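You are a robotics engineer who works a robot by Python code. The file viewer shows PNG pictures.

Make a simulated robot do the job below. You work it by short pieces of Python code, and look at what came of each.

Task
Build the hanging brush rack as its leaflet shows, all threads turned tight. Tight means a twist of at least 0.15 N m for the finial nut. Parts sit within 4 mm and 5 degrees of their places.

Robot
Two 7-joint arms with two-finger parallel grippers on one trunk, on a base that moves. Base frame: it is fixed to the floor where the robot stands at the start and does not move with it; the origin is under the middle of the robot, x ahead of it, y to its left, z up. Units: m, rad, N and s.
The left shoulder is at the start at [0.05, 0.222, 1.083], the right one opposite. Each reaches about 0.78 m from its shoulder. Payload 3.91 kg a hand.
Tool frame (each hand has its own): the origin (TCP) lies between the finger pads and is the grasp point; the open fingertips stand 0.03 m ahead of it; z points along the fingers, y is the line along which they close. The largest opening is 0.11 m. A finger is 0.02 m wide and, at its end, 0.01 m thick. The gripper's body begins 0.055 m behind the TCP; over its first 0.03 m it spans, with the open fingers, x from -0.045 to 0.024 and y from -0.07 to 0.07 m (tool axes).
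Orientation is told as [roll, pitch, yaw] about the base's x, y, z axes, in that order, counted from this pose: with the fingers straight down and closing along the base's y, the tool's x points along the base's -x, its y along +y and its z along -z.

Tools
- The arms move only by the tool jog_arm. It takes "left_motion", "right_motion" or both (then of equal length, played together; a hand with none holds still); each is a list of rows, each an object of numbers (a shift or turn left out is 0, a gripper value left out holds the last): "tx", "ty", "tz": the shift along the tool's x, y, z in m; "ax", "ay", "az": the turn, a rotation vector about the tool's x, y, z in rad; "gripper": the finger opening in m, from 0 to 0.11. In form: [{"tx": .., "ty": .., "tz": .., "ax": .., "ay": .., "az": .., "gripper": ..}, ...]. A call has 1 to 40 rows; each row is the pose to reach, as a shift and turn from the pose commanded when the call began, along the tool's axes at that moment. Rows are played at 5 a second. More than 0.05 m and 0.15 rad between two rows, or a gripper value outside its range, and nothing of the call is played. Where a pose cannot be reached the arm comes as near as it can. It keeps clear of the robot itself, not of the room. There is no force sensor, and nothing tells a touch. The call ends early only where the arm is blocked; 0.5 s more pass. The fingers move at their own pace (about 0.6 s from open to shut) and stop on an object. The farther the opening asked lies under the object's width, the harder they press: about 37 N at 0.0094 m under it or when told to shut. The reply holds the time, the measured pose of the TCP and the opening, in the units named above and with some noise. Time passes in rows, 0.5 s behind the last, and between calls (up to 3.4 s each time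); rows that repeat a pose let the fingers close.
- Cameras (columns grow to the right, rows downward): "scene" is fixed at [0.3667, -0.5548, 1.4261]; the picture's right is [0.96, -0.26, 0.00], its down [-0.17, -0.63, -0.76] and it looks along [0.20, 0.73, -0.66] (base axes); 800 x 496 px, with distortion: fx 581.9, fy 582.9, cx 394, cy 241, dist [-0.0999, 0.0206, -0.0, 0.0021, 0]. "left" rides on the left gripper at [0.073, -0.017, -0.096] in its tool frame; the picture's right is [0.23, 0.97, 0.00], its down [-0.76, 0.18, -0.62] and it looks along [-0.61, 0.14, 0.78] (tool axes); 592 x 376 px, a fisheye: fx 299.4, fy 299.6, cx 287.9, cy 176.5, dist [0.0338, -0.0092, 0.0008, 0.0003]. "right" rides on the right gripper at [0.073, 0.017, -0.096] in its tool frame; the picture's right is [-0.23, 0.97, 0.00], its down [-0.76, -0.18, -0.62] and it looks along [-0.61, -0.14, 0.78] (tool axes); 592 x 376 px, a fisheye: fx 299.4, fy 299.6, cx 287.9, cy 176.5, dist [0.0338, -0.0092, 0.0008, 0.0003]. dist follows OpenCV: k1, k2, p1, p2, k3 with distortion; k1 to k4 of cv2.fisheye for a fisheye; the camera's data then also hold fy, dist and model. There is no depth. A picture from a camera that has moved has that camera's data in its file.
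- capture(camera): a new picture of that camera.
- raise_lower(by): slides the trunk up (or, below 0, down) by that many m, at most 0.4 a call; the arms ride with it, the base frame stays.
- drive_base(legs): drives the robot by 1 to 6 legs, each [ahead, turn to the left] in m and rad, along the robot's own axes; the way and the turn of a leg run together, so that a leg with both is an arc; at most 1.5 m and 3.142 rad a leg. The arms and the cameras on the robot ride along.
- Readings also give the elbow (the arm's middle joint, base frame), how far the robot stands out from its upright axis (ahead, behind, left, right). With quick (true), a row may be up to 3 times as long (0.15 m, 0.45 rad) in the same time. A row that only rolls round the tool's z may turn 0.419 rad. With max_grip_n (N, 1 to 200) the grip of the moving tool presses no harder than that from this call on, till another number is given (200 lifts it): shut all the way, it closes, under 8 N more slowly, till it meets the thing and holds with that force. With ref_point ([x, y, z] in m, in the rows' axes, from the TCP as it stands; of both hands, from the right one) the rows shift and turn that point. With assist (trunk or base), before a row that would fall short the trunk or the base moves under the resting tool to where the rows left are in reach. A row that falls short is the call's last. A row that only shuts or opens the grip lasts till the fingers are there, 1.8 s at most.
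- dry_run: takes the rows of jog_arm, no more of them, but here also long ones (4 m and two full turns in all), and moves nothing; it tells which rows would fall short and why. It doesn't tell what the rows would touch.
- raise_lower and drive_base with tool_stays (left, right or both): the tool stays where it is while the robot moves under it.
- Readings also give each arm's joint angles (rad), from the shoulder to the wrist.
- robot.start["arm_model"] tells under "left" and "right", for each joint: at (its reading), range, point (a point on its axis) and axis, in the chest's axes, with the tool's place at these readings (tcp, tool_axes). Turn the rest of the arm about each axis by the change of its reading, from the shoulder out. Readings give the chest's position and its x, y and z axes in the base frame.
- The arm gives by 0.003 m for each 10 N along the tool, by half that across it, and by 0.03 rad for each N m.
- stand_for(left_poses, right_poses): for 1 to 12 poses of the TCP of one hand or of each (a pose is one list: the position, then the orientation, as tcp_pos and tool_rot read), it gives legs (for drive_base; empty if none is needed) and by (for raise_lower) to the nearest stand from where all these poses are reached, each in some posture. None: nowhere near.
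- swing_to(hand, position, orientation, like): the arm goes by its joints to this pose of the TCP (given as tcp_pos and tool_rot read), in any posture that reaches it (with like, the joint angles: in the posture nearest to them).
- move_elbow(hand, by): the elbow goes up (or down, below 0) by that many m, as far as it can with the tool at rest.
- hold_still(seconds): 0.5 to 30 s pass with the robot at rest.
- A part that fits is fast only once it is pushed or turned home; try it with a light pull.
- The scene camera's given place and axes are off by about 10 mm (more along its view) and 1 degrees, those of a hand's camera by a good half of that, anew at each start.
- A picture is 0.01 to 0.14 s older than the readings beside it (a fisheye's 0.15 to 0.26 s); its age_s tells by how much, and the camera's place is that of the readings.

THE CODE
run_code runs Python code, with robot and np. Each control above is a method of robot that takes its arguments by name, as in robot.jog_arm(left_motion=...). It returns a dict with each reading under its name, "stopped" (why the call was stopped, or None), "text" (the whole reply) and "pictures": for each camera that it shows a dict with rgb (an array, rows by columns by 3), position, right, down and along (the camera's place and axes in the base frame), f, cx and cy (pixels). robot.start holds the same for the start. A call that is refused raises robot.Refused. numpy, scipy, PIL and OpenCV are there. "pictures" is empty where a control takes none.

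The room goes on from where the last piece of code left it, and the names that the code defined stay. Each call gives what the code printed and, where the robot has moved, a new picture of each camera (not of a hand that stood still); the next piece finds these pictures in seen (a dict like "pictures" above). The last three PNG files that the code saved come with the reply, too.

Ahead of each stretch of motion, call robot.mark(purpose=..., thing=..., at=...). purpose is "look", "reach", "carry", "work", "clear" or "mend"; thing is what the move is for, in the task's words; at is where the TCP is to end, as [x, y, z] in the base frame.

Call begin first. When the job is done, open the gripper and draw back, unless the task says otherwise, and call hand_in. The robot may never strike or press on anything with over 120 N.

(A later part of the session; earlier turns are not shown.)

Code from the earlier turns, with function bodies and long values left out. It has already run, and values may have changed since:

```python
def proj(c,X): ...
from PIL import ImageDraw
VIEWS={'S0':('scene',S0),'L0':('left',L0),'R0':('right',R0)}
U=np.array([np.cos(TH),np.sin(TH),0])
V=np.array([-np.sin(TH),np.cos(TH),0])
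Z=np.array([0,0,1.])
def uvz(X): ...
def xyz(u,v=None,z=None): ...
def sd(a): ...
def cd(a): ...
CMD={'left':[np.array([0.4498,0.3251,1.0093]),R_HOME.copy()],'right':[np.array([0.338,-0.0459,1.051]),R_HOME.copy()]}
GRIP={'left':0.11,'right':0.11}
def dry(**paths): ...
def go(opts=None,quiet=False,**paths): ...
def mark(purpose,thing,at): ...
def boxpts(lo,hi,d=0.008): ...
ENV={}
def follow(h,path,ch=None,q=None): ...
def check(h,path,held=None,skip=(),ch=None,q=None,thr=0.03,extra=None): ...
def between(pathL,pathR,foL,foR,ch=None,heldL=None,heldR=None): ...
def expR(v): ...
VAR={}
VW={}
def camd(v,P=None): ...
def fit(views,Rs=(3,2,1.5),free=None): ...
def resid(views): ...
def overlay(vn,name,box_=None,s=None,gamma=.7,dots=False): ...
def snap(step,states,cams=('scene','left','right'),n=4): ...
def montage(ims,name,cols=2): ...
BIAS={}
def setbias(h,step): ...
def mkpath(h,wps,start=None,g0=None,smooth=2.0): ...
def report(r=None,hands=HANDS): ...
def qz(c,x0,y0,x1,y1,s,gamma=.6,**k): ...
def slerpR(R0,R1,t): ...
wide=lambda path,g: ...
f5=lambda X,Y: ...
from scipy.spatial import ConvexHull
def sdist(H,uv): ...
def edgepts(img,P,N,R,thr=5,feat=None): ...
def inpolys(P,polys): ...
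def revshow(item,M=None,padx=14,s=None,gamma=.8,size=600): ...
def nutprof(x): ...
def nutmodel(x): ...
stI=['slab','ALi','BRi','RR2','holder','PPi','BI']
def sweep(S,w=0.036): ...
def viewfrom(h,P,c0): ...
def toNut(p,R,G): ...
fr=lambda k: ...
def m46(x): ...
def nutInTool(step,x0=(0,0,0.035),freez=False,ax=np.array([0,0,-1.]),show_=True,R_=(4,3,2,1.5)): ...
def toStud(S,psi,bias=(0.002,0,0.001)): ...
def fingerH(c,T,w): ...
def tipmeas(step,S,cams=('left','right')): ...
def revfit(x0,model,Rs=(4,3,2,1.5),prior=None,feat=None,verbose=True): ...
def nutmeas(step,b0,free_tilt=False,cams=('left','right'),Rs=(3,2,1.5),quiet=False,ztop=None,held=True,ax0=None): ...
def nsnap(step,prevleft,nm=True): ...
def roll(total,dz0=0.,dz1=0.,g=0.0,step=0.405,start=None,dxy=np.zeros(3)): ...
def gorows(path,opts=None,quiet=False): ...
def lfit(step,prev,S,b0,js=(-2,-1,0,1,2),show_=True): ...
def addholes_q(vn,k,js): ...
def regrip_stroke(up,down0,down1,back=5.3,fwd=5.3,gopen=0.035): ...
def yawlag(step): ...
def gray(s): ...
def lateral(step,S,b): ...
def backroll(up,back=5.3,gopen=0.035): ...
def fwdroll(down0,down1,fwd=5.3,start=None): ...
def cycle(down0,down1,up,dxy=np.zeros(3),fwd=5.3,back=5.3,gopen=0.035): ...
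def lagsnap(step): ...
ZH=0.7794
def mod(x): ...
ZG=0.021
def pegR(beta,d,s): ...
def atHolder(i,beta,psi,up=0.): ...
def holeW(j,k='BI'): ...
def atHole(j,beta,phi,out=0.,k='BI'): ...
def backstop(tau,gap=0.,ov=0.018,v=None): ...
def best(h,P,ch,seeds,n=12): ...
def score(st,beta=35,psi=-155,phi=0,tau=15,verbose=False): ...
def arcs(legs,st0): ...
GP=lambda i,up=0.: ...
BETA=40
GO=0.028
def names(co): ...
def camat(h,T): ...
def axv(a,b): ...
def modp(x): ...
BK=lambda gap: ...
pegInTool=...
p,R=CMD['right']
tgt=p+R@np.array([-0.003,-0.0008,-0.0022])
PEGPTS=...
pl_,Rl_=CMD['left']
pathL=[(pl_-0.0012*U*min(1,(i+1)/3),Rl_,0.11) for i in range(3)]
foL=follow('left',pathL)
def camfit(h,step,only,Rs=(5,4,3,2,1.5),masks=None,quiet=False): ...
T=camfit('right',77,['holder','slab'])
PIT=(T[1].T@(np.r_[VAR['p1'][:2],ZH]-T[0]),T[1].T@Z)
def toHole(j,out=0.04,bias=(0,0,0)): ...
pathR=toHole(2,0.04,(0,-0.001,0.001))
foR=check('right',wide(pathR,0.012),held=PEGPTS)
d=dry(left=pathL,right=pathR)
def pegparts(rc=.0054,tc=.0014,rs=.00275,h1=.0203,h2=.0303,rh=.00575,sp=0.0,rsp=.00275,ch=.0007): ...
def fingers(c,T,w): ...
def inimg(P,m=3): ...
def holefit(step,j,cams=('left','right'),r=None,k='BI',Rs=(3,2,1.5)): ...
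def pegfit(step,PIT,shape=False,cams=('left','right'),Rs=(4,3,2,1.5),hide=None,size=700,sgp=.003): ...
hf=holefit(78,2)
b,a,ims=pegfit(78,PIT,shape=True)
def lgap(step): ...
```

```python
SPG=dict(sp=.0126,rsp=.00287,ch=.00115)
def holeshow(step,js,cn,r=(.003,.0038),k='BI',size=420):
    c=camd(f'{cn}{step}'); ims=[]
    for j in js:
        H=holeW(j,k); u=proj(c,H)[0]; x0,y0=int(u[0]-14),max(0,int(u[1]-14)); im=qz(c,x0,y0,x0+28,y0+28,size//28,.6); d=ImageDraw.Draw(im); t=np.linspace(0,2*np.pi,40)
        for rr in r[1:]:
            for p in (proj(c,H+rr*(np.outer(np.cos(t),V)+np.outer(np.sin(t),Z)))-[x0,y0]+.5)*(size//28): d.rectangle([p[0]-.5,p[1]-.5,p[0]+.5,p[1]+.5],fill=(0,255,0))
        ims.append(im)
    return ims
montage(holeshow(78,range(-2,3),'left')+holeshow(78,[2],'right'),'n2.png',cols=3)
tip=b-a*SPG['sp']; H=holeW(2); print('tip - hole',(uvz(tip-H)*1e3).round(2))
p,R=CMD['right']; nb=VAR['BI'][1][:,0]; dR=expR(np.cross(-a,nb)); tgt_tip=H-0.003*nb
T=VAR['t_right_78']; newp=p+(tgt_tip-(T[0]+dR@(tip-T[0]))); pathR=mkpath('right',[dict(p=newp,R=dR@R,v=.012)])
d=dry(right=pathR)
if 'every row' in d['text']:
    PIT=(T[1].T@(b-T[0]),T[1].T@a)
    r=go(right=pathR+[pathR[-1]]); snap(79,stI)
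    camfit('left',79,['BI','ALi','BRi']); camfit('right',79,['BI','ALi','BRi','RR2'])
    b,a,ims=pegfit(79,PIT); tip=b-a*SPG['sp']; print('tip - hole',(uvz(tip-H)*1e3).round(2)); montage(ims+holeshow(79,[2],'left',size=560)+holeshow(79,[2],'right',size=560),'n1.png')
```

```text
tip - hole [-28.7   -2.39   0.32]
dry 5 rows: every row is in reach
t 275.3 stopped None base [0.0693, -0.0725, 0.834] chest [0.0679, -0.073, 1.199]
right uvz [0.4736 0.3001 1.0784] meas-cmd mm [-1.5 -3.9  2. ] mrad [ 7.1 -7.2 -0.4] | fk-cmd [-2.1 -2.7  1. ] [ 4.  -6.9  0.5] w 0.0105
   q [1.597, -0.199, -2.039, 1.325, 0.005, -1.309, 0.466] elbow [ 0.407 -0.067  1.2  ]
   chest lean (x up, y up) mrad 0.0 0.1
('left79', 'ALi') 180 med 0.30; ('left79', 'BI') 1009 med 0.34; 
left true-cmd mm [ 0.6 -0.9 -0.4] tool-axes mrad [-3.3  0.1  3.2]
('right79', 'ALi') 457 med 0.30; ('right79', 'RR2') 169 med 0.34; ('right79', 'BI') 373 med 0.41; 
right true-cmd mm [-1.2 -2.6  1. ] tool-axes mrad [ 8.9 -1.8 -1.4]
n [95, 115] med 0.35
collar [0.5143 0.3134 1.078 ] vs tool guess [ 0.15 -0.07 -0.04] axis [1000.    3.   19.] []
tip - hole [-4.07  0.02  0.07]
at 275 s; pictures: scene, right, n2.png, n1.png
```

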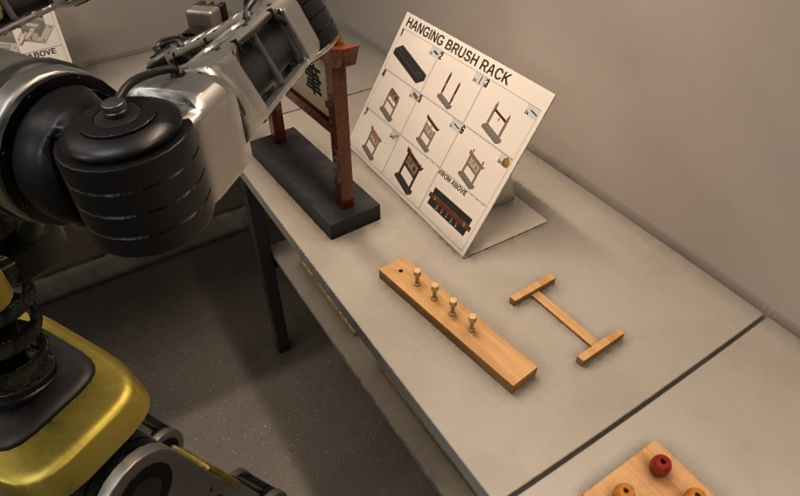

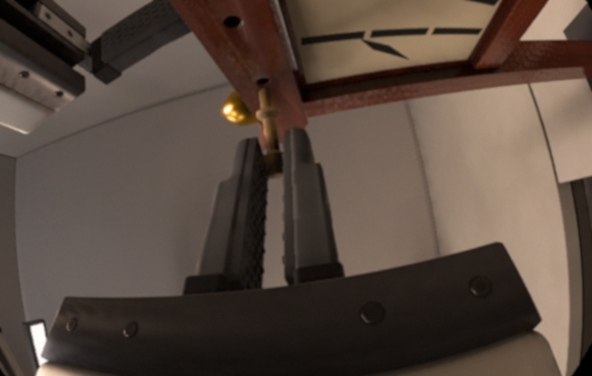

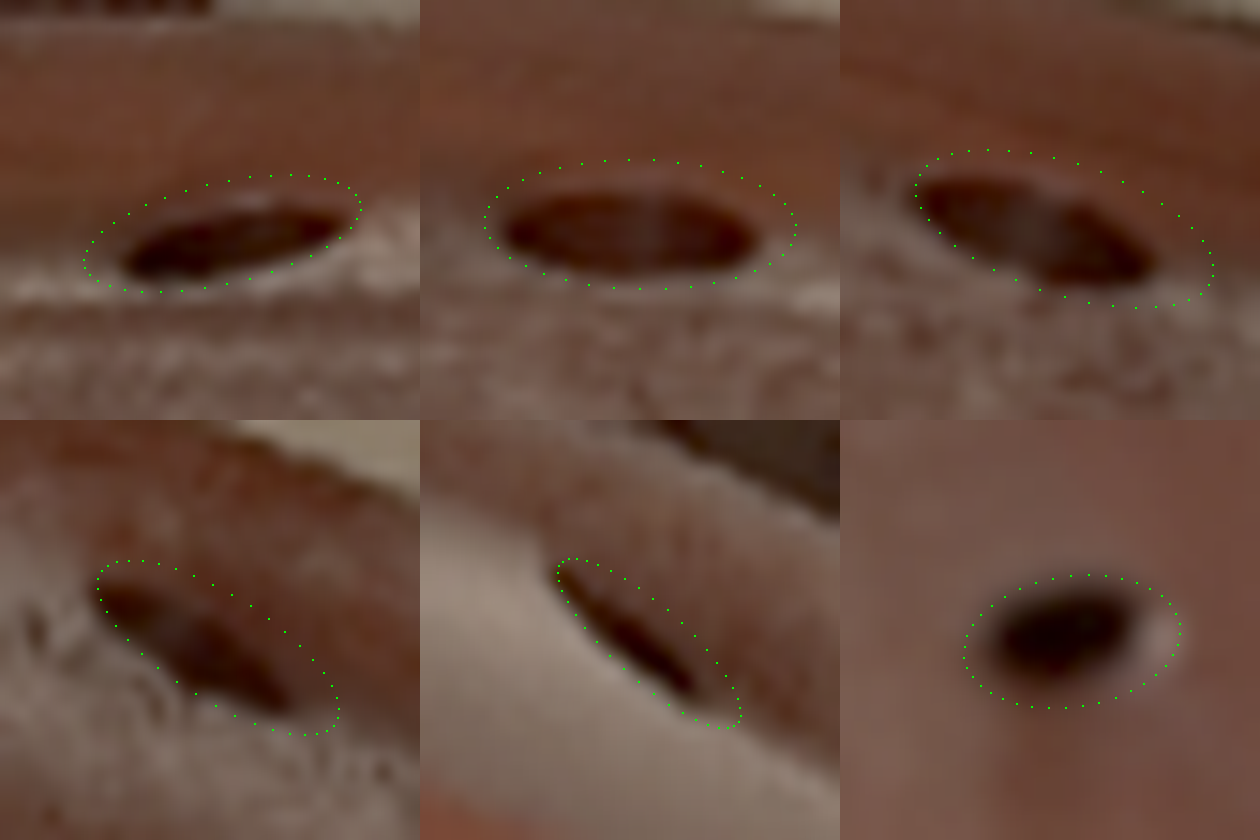

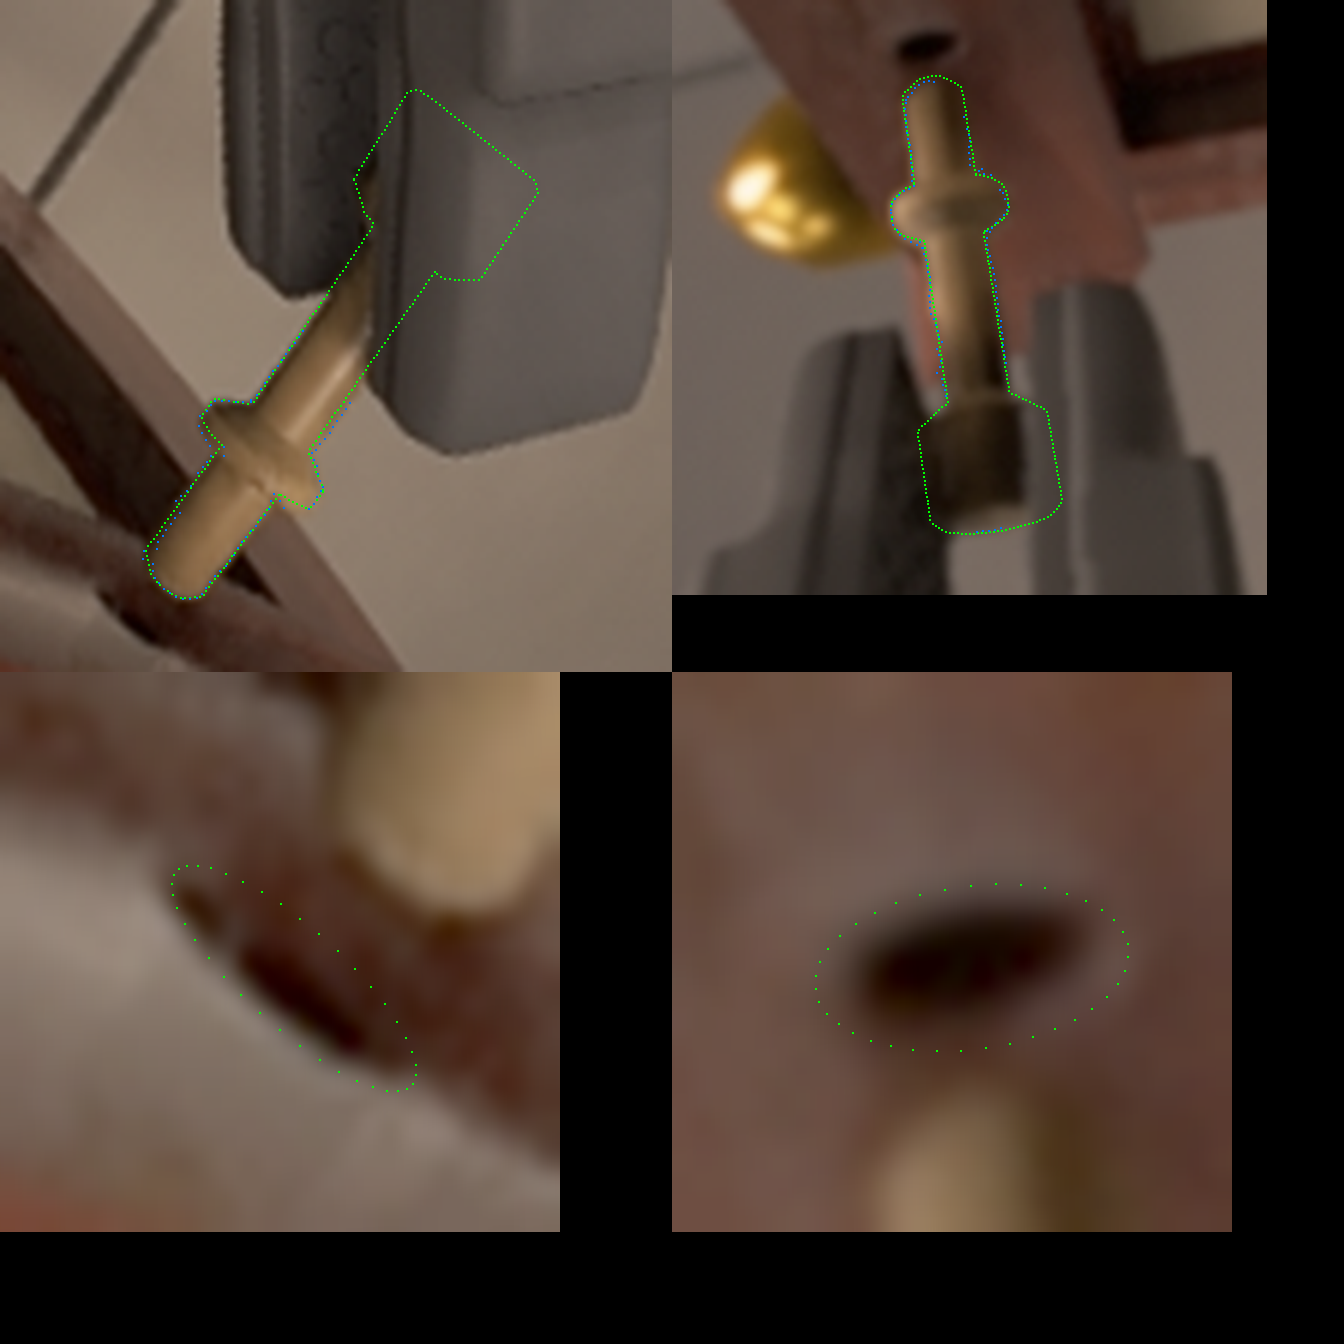

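```python
p,R=CMD['right']; mark('work','first peg',p+0.02*U)
dl=-0.0005*V; pathR=[(p+dl+t*1e-3*nb,R,0.0) for t in (1,3.5,7,11,15,18,20,20)]
r=go(right=pathR); report(r,('left',)); snap(80,stI)
def afterpush(step,j,PIT,hide=0.0):
    """pegs's collar against the face as the beam now stands (each camera's pose is fitted to the beam)"""
    camfit('left',step,['BI']); camfit('right',step,['BI','ALi','BRi','RR2']); lgap(step)
    b,a,ims=pegfit(step,PIT,hide=hide); print('collar - hole',(uvz(b-holeW(j))*1e3).round(2)); return b,a,ims
b,a,ims=afterpush(80,2,PIT); montage(ims,'n1.png')
```

```text
t 277.1 stopped None base [0.0693, -0.0724, 0.834] chest [0.0679, -0.073, 1.199]
right uvz [0.4904 0.3013 1.0789] meas-cmd mm [-4.8 -2.2  2.3] mrad [ 4.6 -4.   9.6] | fk-cmd [-6.2 -1.7  0.9] [ 2.9 -3.6 10.7] w 0.0105
   q [1.595, -0.175, -2.039, 1.3, -0.01, -1.253, 0.471] elbow [ 0.409 -0.072  1.198]
   chest lean (x up, y up) mrad 0.0 0.1
t 277.1 stopped None base [0.0693, -0.0724, 0.834] chest [0.0679, -0.073, 1.199]
left uvz [0.565  0.2196 1.1065] meas-cmd mm [ 1.1 -1.2  1.5] mrad [-0.  -7.9 -7.2] | fk-cmd [-0.2 -1.6  1.4] [-0.2 -8.2 -8.9] w 0.1098
   q [1.609, 0.068, -1.223, 0.799, 1.302, -1.623, 0.218] elbow [0.246 0.266 1.217]
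   chest lean (x up, y up) mrad 0.0 0.1
('left80', 'BI') 1016 med 0.39; 
left true-cmd mm [ 0.1 -0.9 -0.2] tool-axes mrad [ 0.1 -8.7  5.1]
('right80', 'ALi') 273 med 0.27; ('right80', 'RR2') 55 med 0.45; ('right80', 'BI') 271 med 0.61; 
right true-cmd mm [-0.3 -2.5  1.5] tool-axes mrad [ 4.7 -8.8 -2.3]
left finger gaps [0.95, 0.83]
n [41, 71] med 0.32
collar [0.5355 0.3131 1.0791] vs tool guess [ 0.53 -0.2   0.44] axis [999.  -4.  46.] []
collar - hole [ 4.46 -0.37  0.9 ]
at 277 s; pictures: scene, right, n1.png
```

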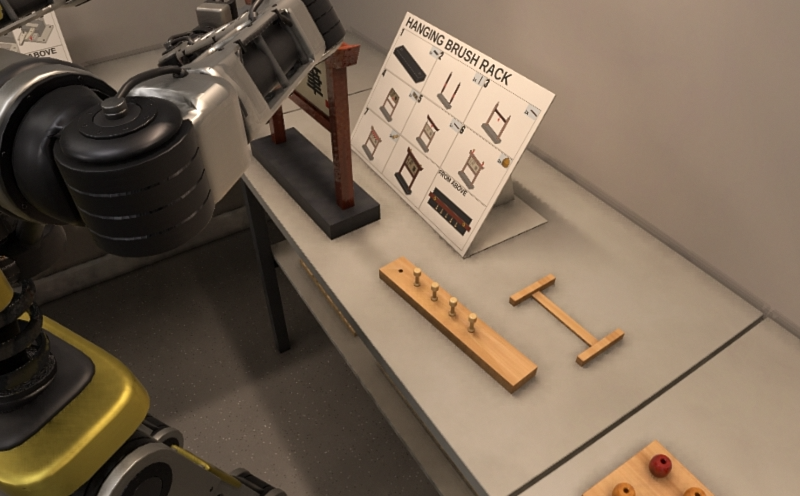

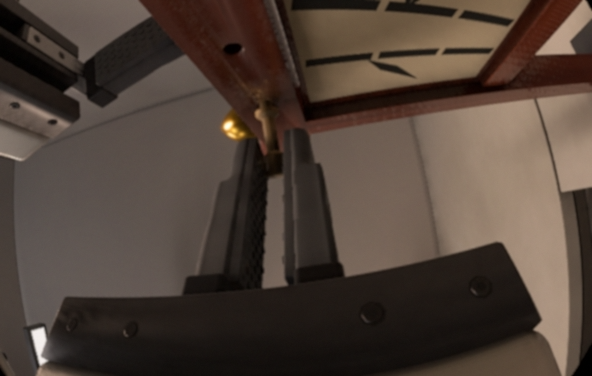

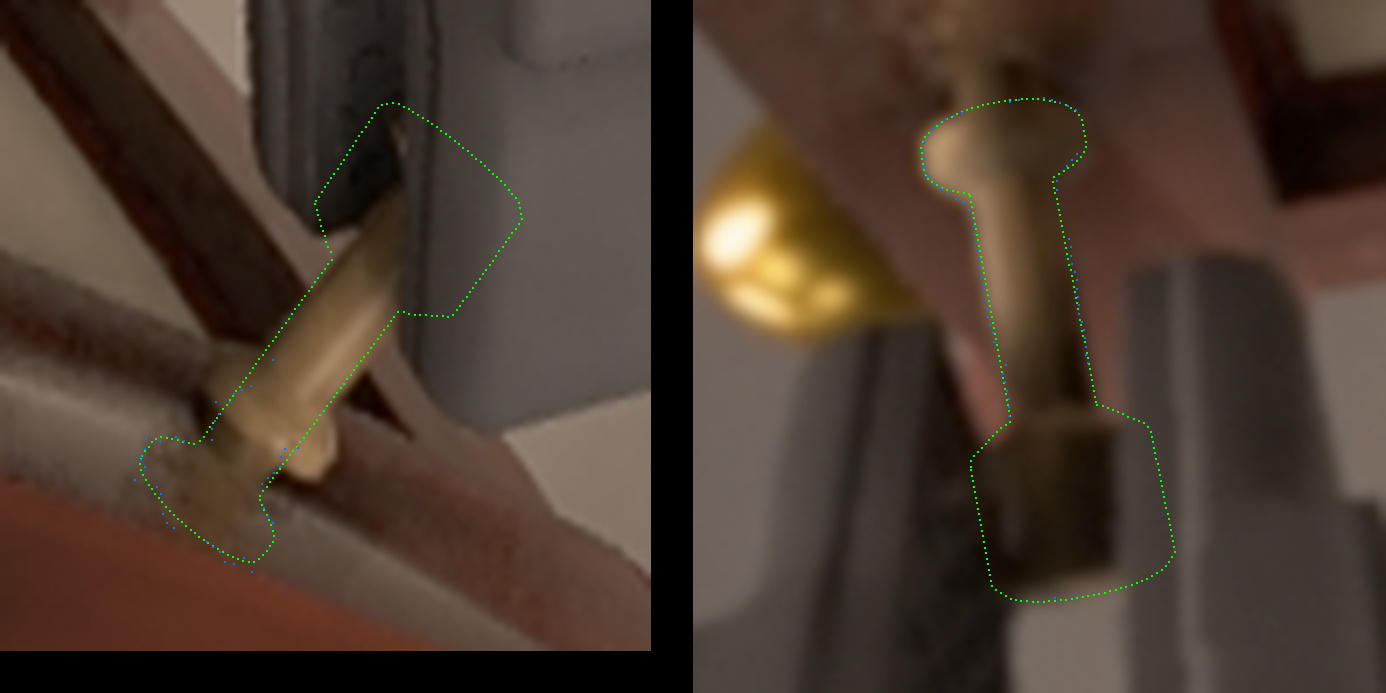

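```python
def seat(step,j,d0=0.002,cams=('left',),show=True,held=True,k='BI'):
    """collar's distance from the face; the peg is taken to be in the hole"""
    H=holeW(j,k); nb=VAR[k][1][:,0]; its=[]
    for cn in cams:
        c=camd(f'{cn}{step}'); T=VAR[f't_right_{step}']; FH=fingers(c,T,VW[f'right{step}']['c']['rd']['right_width'])
        its.append((c,VW[f'{cn}{step}']['img'],(lambda P,FH=FH:((sdist(FH,P)>3) if FH else True)&inimg(P))))
    def ax(x): a=-nb+30*(x[3]*V+x[4]*Z); return a/np.linalg.norm(a)
    mod=lambda x:[(c,img,H-x[0]*nb+x[1]*V+x[2]*Z,ax(x),pegparts(),keep) for c,img,keep in its]
    x0=np.array([d0,0,0,0,0]); sg=np.array([.004,.0007,.0003,.001,.0007])
    x,M,s=revfit(x0,mod,(4,3,2,1.5),prior=lambda x:(x-x0)/sg,feat=(0,1,0) if False else None); print('collar stands off %.2f mm'%(x[0]*1e3),'lat',(x[1:3]*1e3).round(2),'tilt',(x[3:]*3e4).round(0))
    return x[0],[revshow(it,m,padx=14,size=700) for it,m in zip(mod(x),M)]
c_=VIEWS['R80'][1]['cmd']['right']; VAR['t_right_80']=(c_[0]+xyz(-0.007,-0.002,0.001),c_[1]); VW['right80']['only']=['BI']; fit(['right80'],(6,4,3,2,1.5),free=lambda k:k=='t_right_80'); resid(['right80']); print(uvz(VAR['t_right_80'][0]-c_[0])*1e3)
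d0,ims=seat(80,2,0.002); d1,ims2=seat(80,2,0.002,cams=('right',)); montage(ims+ims2,'n1.png'); overlay('right80','n2.png',(100,0,592,220),4)
```

```text
('right80', 'BI') 449 med 0.36; 
[-8.2735 -1.4304  0.8661]
n [59] med 0.30
collar stands off 3.43 mm lat [-0.07 -0.01] tilt [-19.  95.]
n [66] med 0.28
collar stands off 3.96 mm lat [-0.1   0.05] tilt [ -1. -36.]
at 277 s; pictures: n1.png, n2.png
```

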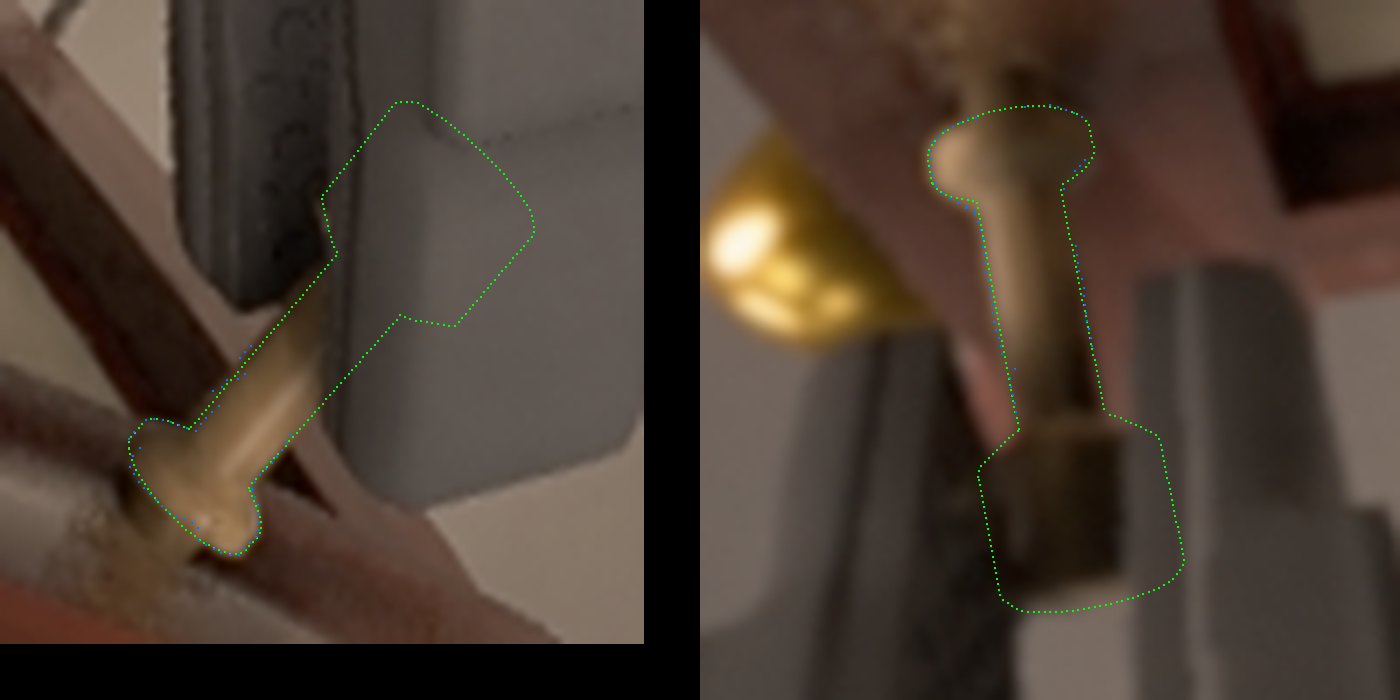

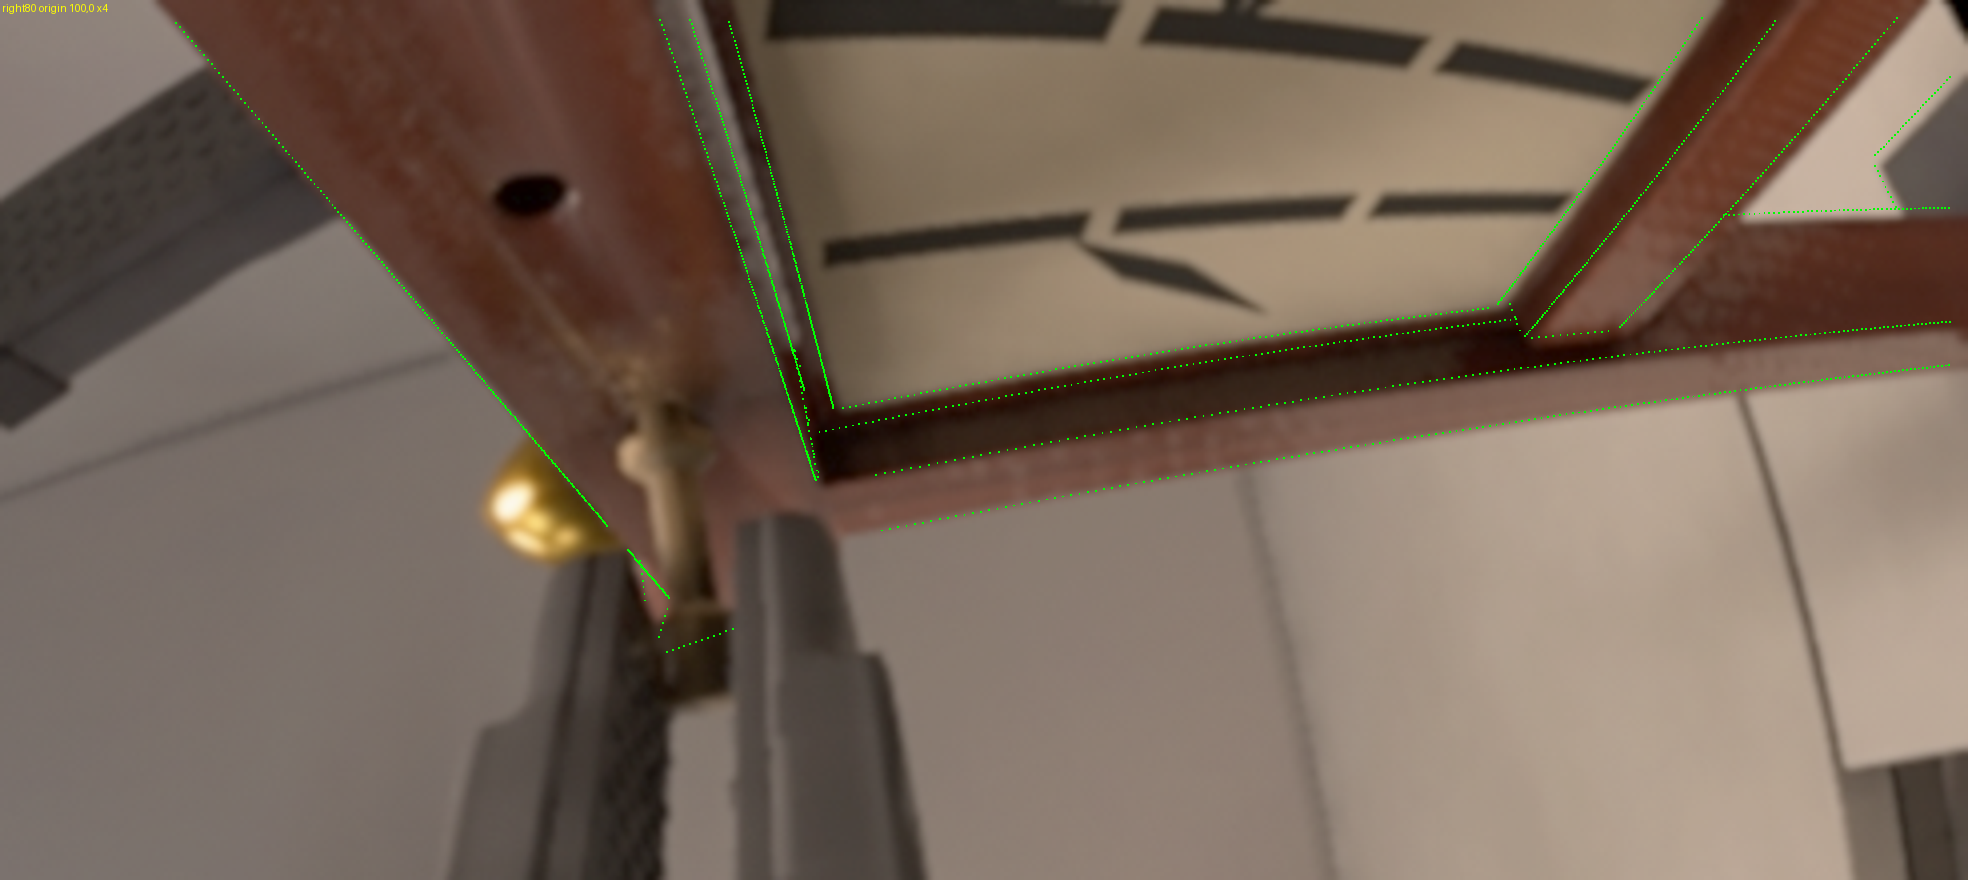

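```python
def press(dr,dl_,n=4,hold=1):
    p,R=CMD['right']; pl_,Rl_=CMD['left']; ts=np.r_[np.arange(1,n+1)/n,np.ones(hold)]
    return go(right=[(p+dr*t*nb,R,GRIP['right']) for t in ts],left=[(pl_-dl_*t*nb,Rl_,0.11) for t in ts])
r=press(0.004,0.002); snap(81,stI)
def seatcheck(step,j,d0=0.001,db=-0.008):
    camfit('left',step,['BI']); lgap(step)
    c_=VIEWS[f'R{step}'][1]['cmd']['right']; Tg=atHole(j,BETA,0,d0); VAR[f't_right_{step}']=(holeW(j)-d0*nb-c_[1]@PIT[0],c_[1]); VW[f'right{step}']['only']=['BI']; fit([f'right{step}'],(6,4,3,2,1.5),free=lambda k:k==f't_right_{step}'); resid([f'right{step}']); print('right rel. beam - cmd',(uvz(VAR[f't_right_{step}'][0]-c_[0])*1e3).round(1))
    d0_,ims=seat(step,j,d0); d1,ims2=seat(step,j,d0,cams=('right',)); montage(ims+ims2,'n1.png'); return d0_,d1
seatcheck(81,2)
```

```text
t 278.1 stopped None base [0.0693, -0.0725, 0.834] chest [0.0678, -0.073, 1.199]
right uvz [0.4925 0.301  1.0785] meas-cmd mm [-6.7 -2.5  1.8] mrad [ 3.3 -2.5 14.6] | fk-cmd [-9.  -1.9  1.9] [ 4.4 -1.9 17. ] w 0.0105
   q [1.597, -0.168, -2.037, 1.304, -0.014, -1.244, 0.473] elbow [ 0.413 -0.076  1.2  ]
left uvz [0.5645 0.2197 1.1066] meas-cmd mm [ 2.6 -1.1  1.7] mrad [ -1.  -11.9 -10.4] | fk-cmd [ 1.3 -1.9  1.4] [ -0.4 -11.6 -10.4] w 0.1098
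   q [1.607, 0.073, -1.223, 0.81, 1.302, -1.621, 0.222] elbow [0.246 0.269 1.218]
   chest lean (x up, y up) mrad 0.1 0.0
('left81', 'BI') 1012 med 0.48; 
left true-cmd mm [ 1.9 -1.   0.1] tool-axes mrad [  1.2 -11.7   5.8]
left finger gaps [0.74, 0.7]
('right81', 'BI') 415 med 0.23; 
right rel. beam - cmd [-6.5 -0.9  2.5]
n [45] med 0.24
collar stands off 1.03 mm lat [-0.14 -0.04] tilt [ 9. 81.]
n [42] med 0.20
collar stands off 0.69 mm lat [ 0.06 -0.24] tilt [ 5. -3.]
at 278 s; pictures: scene, n1.png
```

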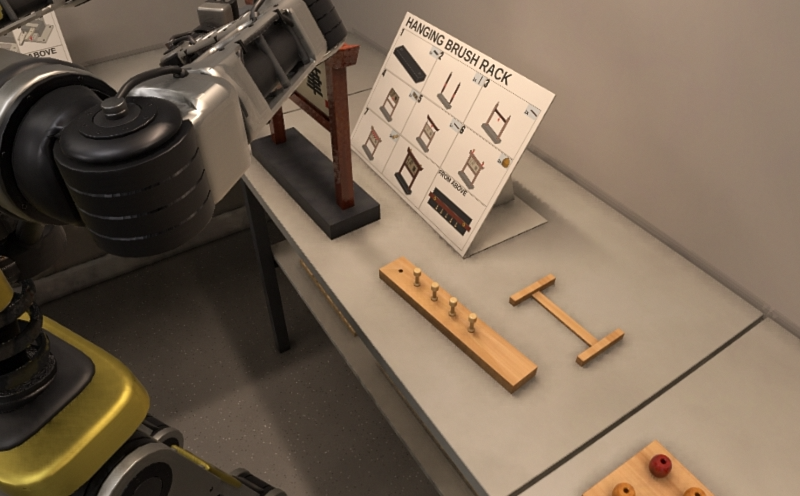

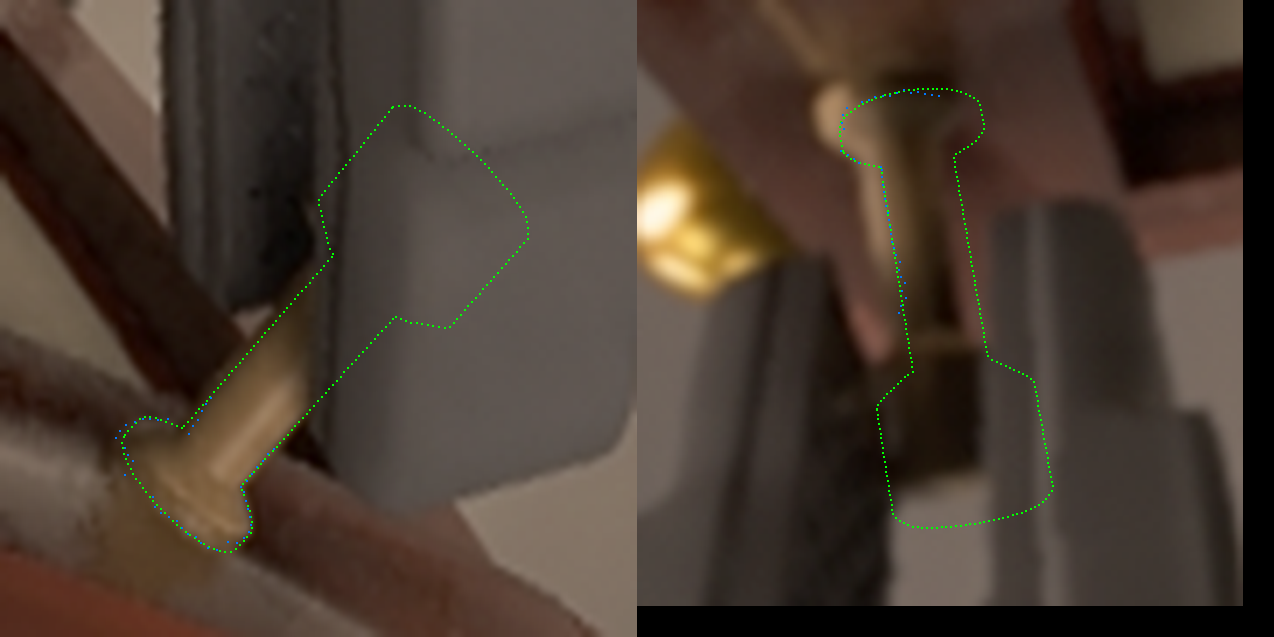

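```python
r=press(0.003,0.0015,n=3); snap(82,stI)
def seat(step,j,d0=0.001,cams=('left',),k='BI',st=.0002,Rs=(4,3,2,1.5),nofing=False):
    H=holeW(j,k); nb=VAR[k][1][:,0]; its=[]
    for cn in cams:
        c=camd(f'{cn}{step}'); T=VAR[f't_right_{step}']; FH=[] if nofing else fingers(c,T,VW[f'right{step}']['c']['rd']['right_width'])
        its.append((c,VW[f'{cn}{step}']['img'],(lambda P,FH=FH:((sdist(FH,P)>3) if FH else True)&inimg(P))))
    def ax(x): a=-nb+30*(x[3]*V+x[4]*Z); return a/np.linalg.norm(a)
    mod=lambda x:[(c,img,H-x[0]*nb+x[1]*V+x[2]*Z,ax(x),pegparts(),keep) for c,img,keep in its]
    x0=np.array([d0,0,0,0,0]); sg=np.array([.004,.0007,.0002,st,st])
    x,M,s=revfit(x0,mod,Rs,prior=lambda x:(x-x0)/sg,verbose=False); print(cams,'n',[len(m) for m in M],'collar stands off %.2f mm'%(x[0]*1e3),'lat',(x[1:3]*1e3).round(2),'tilt',(x[3:]*3e4).round(0))
    return x[0],[revshow(it,m,padx=14,size=700) for it,m in zip(mod(x),M)]
def leftfit(step):
    """left camera against the beam and the posts, which lean together"""
    camfit('left',step,['BI']); lgap(step)
leftfit(82)
c_=VIEWS['R82'][1]['cmd']['right']; VAR['t_right_82']=(holeW(2)-c_[1]@PIT[0],c_[1])
for s,d0 in ((80,.0035),(81,.001),(82,0)): _,ims=seat(s,2,d0)
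crop=lambda cn,s,j,w=30,z=10:(lambda c,u:qz(c,u[0]-w,max(0,u[1]-w),u[0]+w,max(0,u[1]-w)+2*w,z,.7))(camd(f'{cn}{s}'),proj(camd(f'{cn}{s}'),holeW(j)-0.004*U)[0].round(0))
montage([crop('left',s,2) for s in (80,81,82)]+[qz(camd(f'right{s}'),237,85,297,145,10,.7) for s in (80,81,82)],'n1.png',cols=3)
```

```text
t 279.0 stopped None base [0.0693, -0.0725, 0.834] chest [0.0679, -0.073, 1.199]
right uvz [0.4926 0.3014 1.0784] meas-cmd mm [-9.5 -2.1  1.7] mrad [ 3.3 -2.5 18.6] | fk-cmd [-11.8  -1.5   1.2] [ 4.1 -2.2 19.2] w 0.0105
   q [1.595, -0.168, -2.037, 1.302, -0.017, -1.241, 0.473] elbow [ 0.412 -0.077  1.196]
left uvz [0.5637 0.2199 1.106 ] meas-cmd mm [ 3.2 -0.9  1.1] mrad [ -0.  -15.9 -11.2] | fk-cmd [ 2.1 -1.6  1.1] [  1.1 -14.8 -13.2] w 0.1098
   q [1.604, 0.08, -1.222, 0.824, 1.3, -1.62, 0.225] elbow [0.245 0.267 1.216]
   chest lean (x up, y up) mrad 0.0 0.1
('left82', 'BI') 1006 med 0.48; 
left true-cmd mm [ 3.2 -0.5  0.2] tool-axes mrad [  1.8 -16.2   6.1]
left finger gaps [0.65, 0.64]
('left',) n [59] collar stands off 3.03 mm lat [0.14 0.02] tilt [0. 1.]
('left',) n [46] collar stands off 0.56 mm lat [0.4  0.01] tilt [0. 0.]
('left',) n [52] collar stands off 0.26 mm lat [ 1.34 -0.01] tilt [ 0. -0.]
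at 279 s; pictures: scene, n1.png
```

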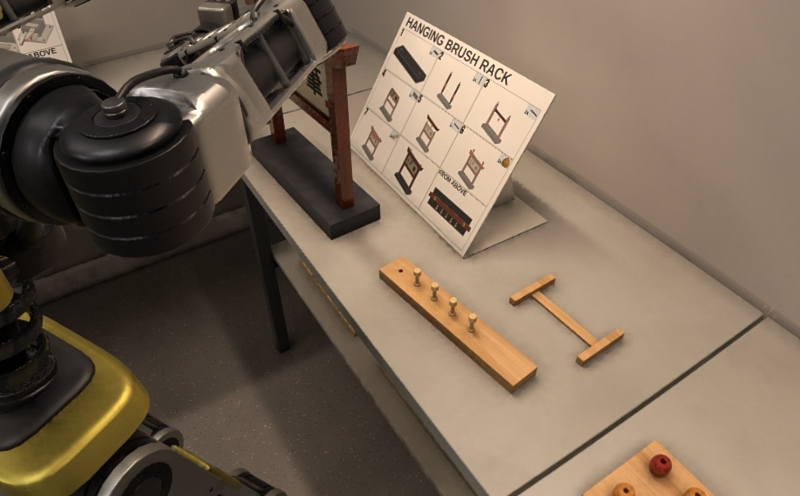

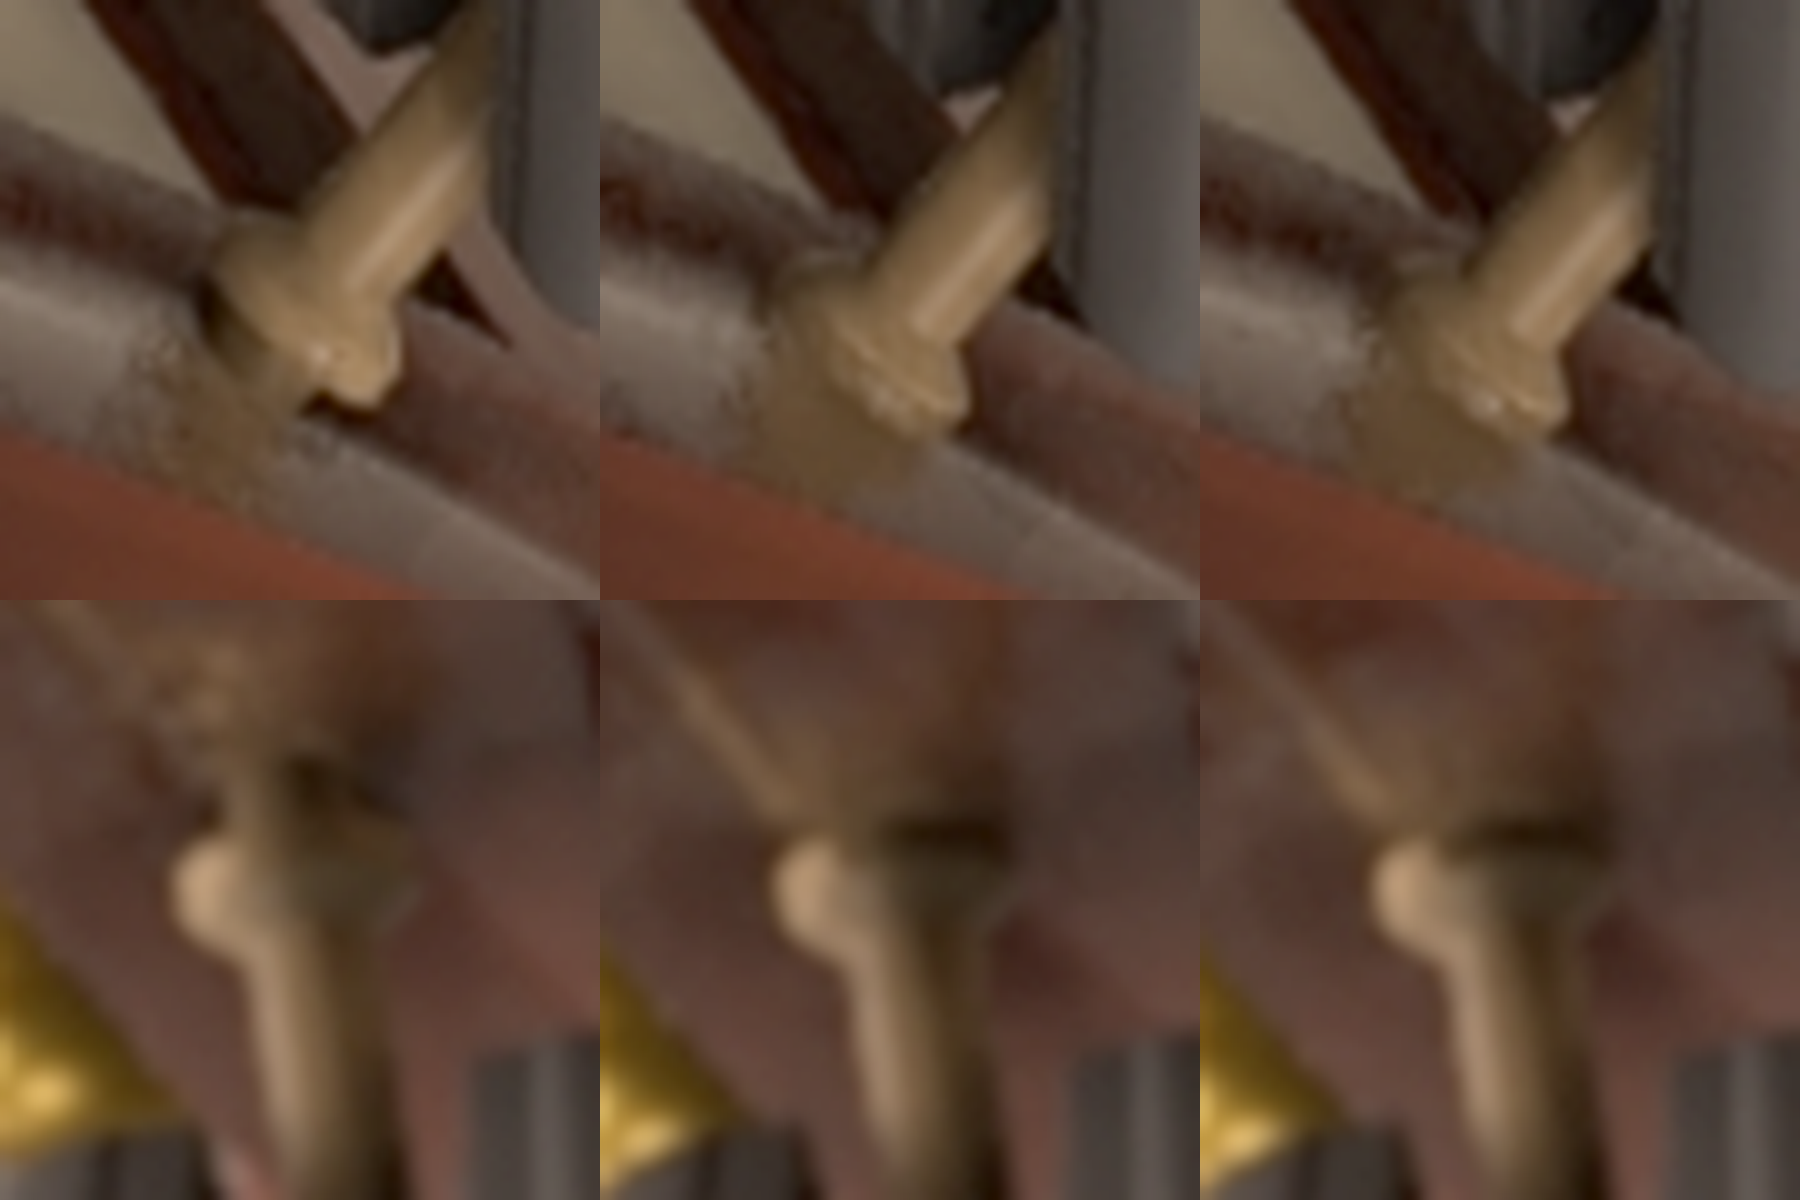

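```python
def release(back,dl_,thing):
    p,R=CMD['right']; pl_,Rl_=CMD['left']
    mark('clear',thing,p-(back+0.025)*nb)
    pr=[(p-back*t*nb,R,0.0) for t in (.5,1)]+[(p-back*nb,R,GO),(p-(back+.002)*nb,R,GO),(p-(back+.012)*nb,R,GO),(p-(back+.025)*nb,R,GO)]
    return go(right=pr,left=[(pl_+dl_*t*nb,Rl_,0.11) for t in (.5,1)],quiet=True)
def toPeg(i,bias=(0.0003,-0.0011,0.0),start=None):
    p,R=start or CMD['right']; G=GP(i); G=(G[0]-xyz(*bias),G[1]); pv=uvz(p); gv=uvz(G[0])
    w=[dict(p=p-0.018*U-0.035*V-0.015*Z,R=slerpR(R,G[1],.05),v=.035),dict(p=xyz(0.44,pv[1]+0.5*(gv[1]-pv[1]),0.99),R=slerpR(R,G[1],.42),v=.043),
       dict(p=G[0]+0.075*Z-0.02*U+0.008*V,R=slerpR(R,G[1],.92),v=.043),dict(p=G[0]+0.035*Z,R=G[1],v=.03),dict(p=G[0],v=.013)]
    P=mkpath('right',w,start=(p,R),g0=GO,smooth=2.0); return P+[P[-1]]
def pegbox(j): return dict(c=holeW(j)-0.015*U,h=np.array([.0152,.006,.006]),R=ENV['slab']['R'])
def holderpeg(i): return dict(c=np.r_[VAR[f'p{i}'][:2],ZH+0.015],h=np.array([.0055,.0055,.0152]),R=ENV['slab']['R'])
ENV.pop('pegs',None); ENV['in2']=pegbox(2)
for i in (2,3,4,5): ENV[f'hp{i}']=holderpeg(i)
p,R=CMD['right']; P=toPeg(2,start=(p-(0.0105+0.025)*nb,R)); fo=check('right',P); between([(*CMD['left'],.11)],P,follow('left',[(*CMD['left'],.11)]),fo)
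r=release(0.0105,0.0035,'first peg')
P=toPeg(2); d=dry(right=P)
if 'every row' in d['text']:
    mark('reach','second peg',GP(2)[0]); r=go(right=P); report(r,('left',)); snap(83,stI)
    BIAS['right']=(xyz(0.0003,-0.0011,0),np.eye(3)); T=camfit('right',83,['holder','slab']); x0=T[1].T@(np.r_[VAR['p2'][:2],ZH]-T[0]); print('expected',x0*1e3); b,a=pegInTool(83,x0)
    BIAS['left']=(xyz(0.0006,-0.0009,-0.0004),np.eye(3)); leftfit(83); _,ims=seat(83,2,0.0,nofing=True); ims[0].save('n1.png')
```

```text
right 21 rows; near: {'finger-in2': (8.6, 0), 'finger-hp2': (5.4, 19), 'finger-hp3': (4.8, 19), 'finger-holder': (13.2, 19)}
   ik err max 0.0000 q end [ 0.89  1.14 -1.67  2.05  0.13 -0.87  1.49] elbow [ 0.4   -0.451  1.108]
between arms min 0.043 at row 0
dry 21 rows: every row is in reach
t 285.5 stopped None base [0.0693, -0.0725, 0.834] chest [0.0681, -0.0737, 1.2002]
right uvz [ 0.5277 -0.1417  0.8213] meas-cmd mm [ 1.3 -1.9  0.5] mrad [ 5.4 -4.8 -3.6] | fk-cmd [-0.  -2.4 -0.4] [ 5.6 -4.3 -2.6] w 0.0284
   q [1.04, 1.134, -1.861, 2.046, 0.089, -0.857, 1.602] elbow [ 0.41  -0.444  1.12 ]
   chest lean (x up, y up) mrad 0.0 0.0
t 285.5 stopped None base [0.0693, -0.0725, 0.834] chest [0.0681, -0.0737, 1.2002]
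left uvz [0.5644 0.2201 1.1067] meas-cmd mm [ 0.4 -0.8  1.7] mrad [ 2.  -0.9 -2.8] | fk-cmd [-1.5 -1.7  0.7] [-0.1 -2.7 -2.4] w 0.1098
   q [1.604, 0.07, -1.22, 0.803, 1.297, -1.628, 0.225] elbow [0.245 0.265 1.217]
   chest lean (x up, y up) mrad 0.0 0.0
('right83', 'slab') 277 med 0.17; ('right83', 'holder') 653 med 0.16; 
right true-cmd mm [ 1.1 -1.1  0.5] tool-axes mrad [ 3.2 -9.   6.2]
expected [17.5168  0.4281 40.143 ]
n [159] med 0.10
collar in tool [17.5   0.15 39.67] head centre [ 1.29  0.25 20.25] tilt mrad [3. 4.]
('left83', 'BI') 1006 med 0.33; 
left true-cmd mm [ 0.6 -0.3 -0.2] tool-axes mrad [-2.5 -2.6  2.3]
left finger gaps [1.49, 1.03]
('left',) n [156] collar stands off 0.19 mm lat [0.04 0.01] tilt [ -1. -16.]
at 286 s; pictures: scene, right, n2.png, n1.png
```

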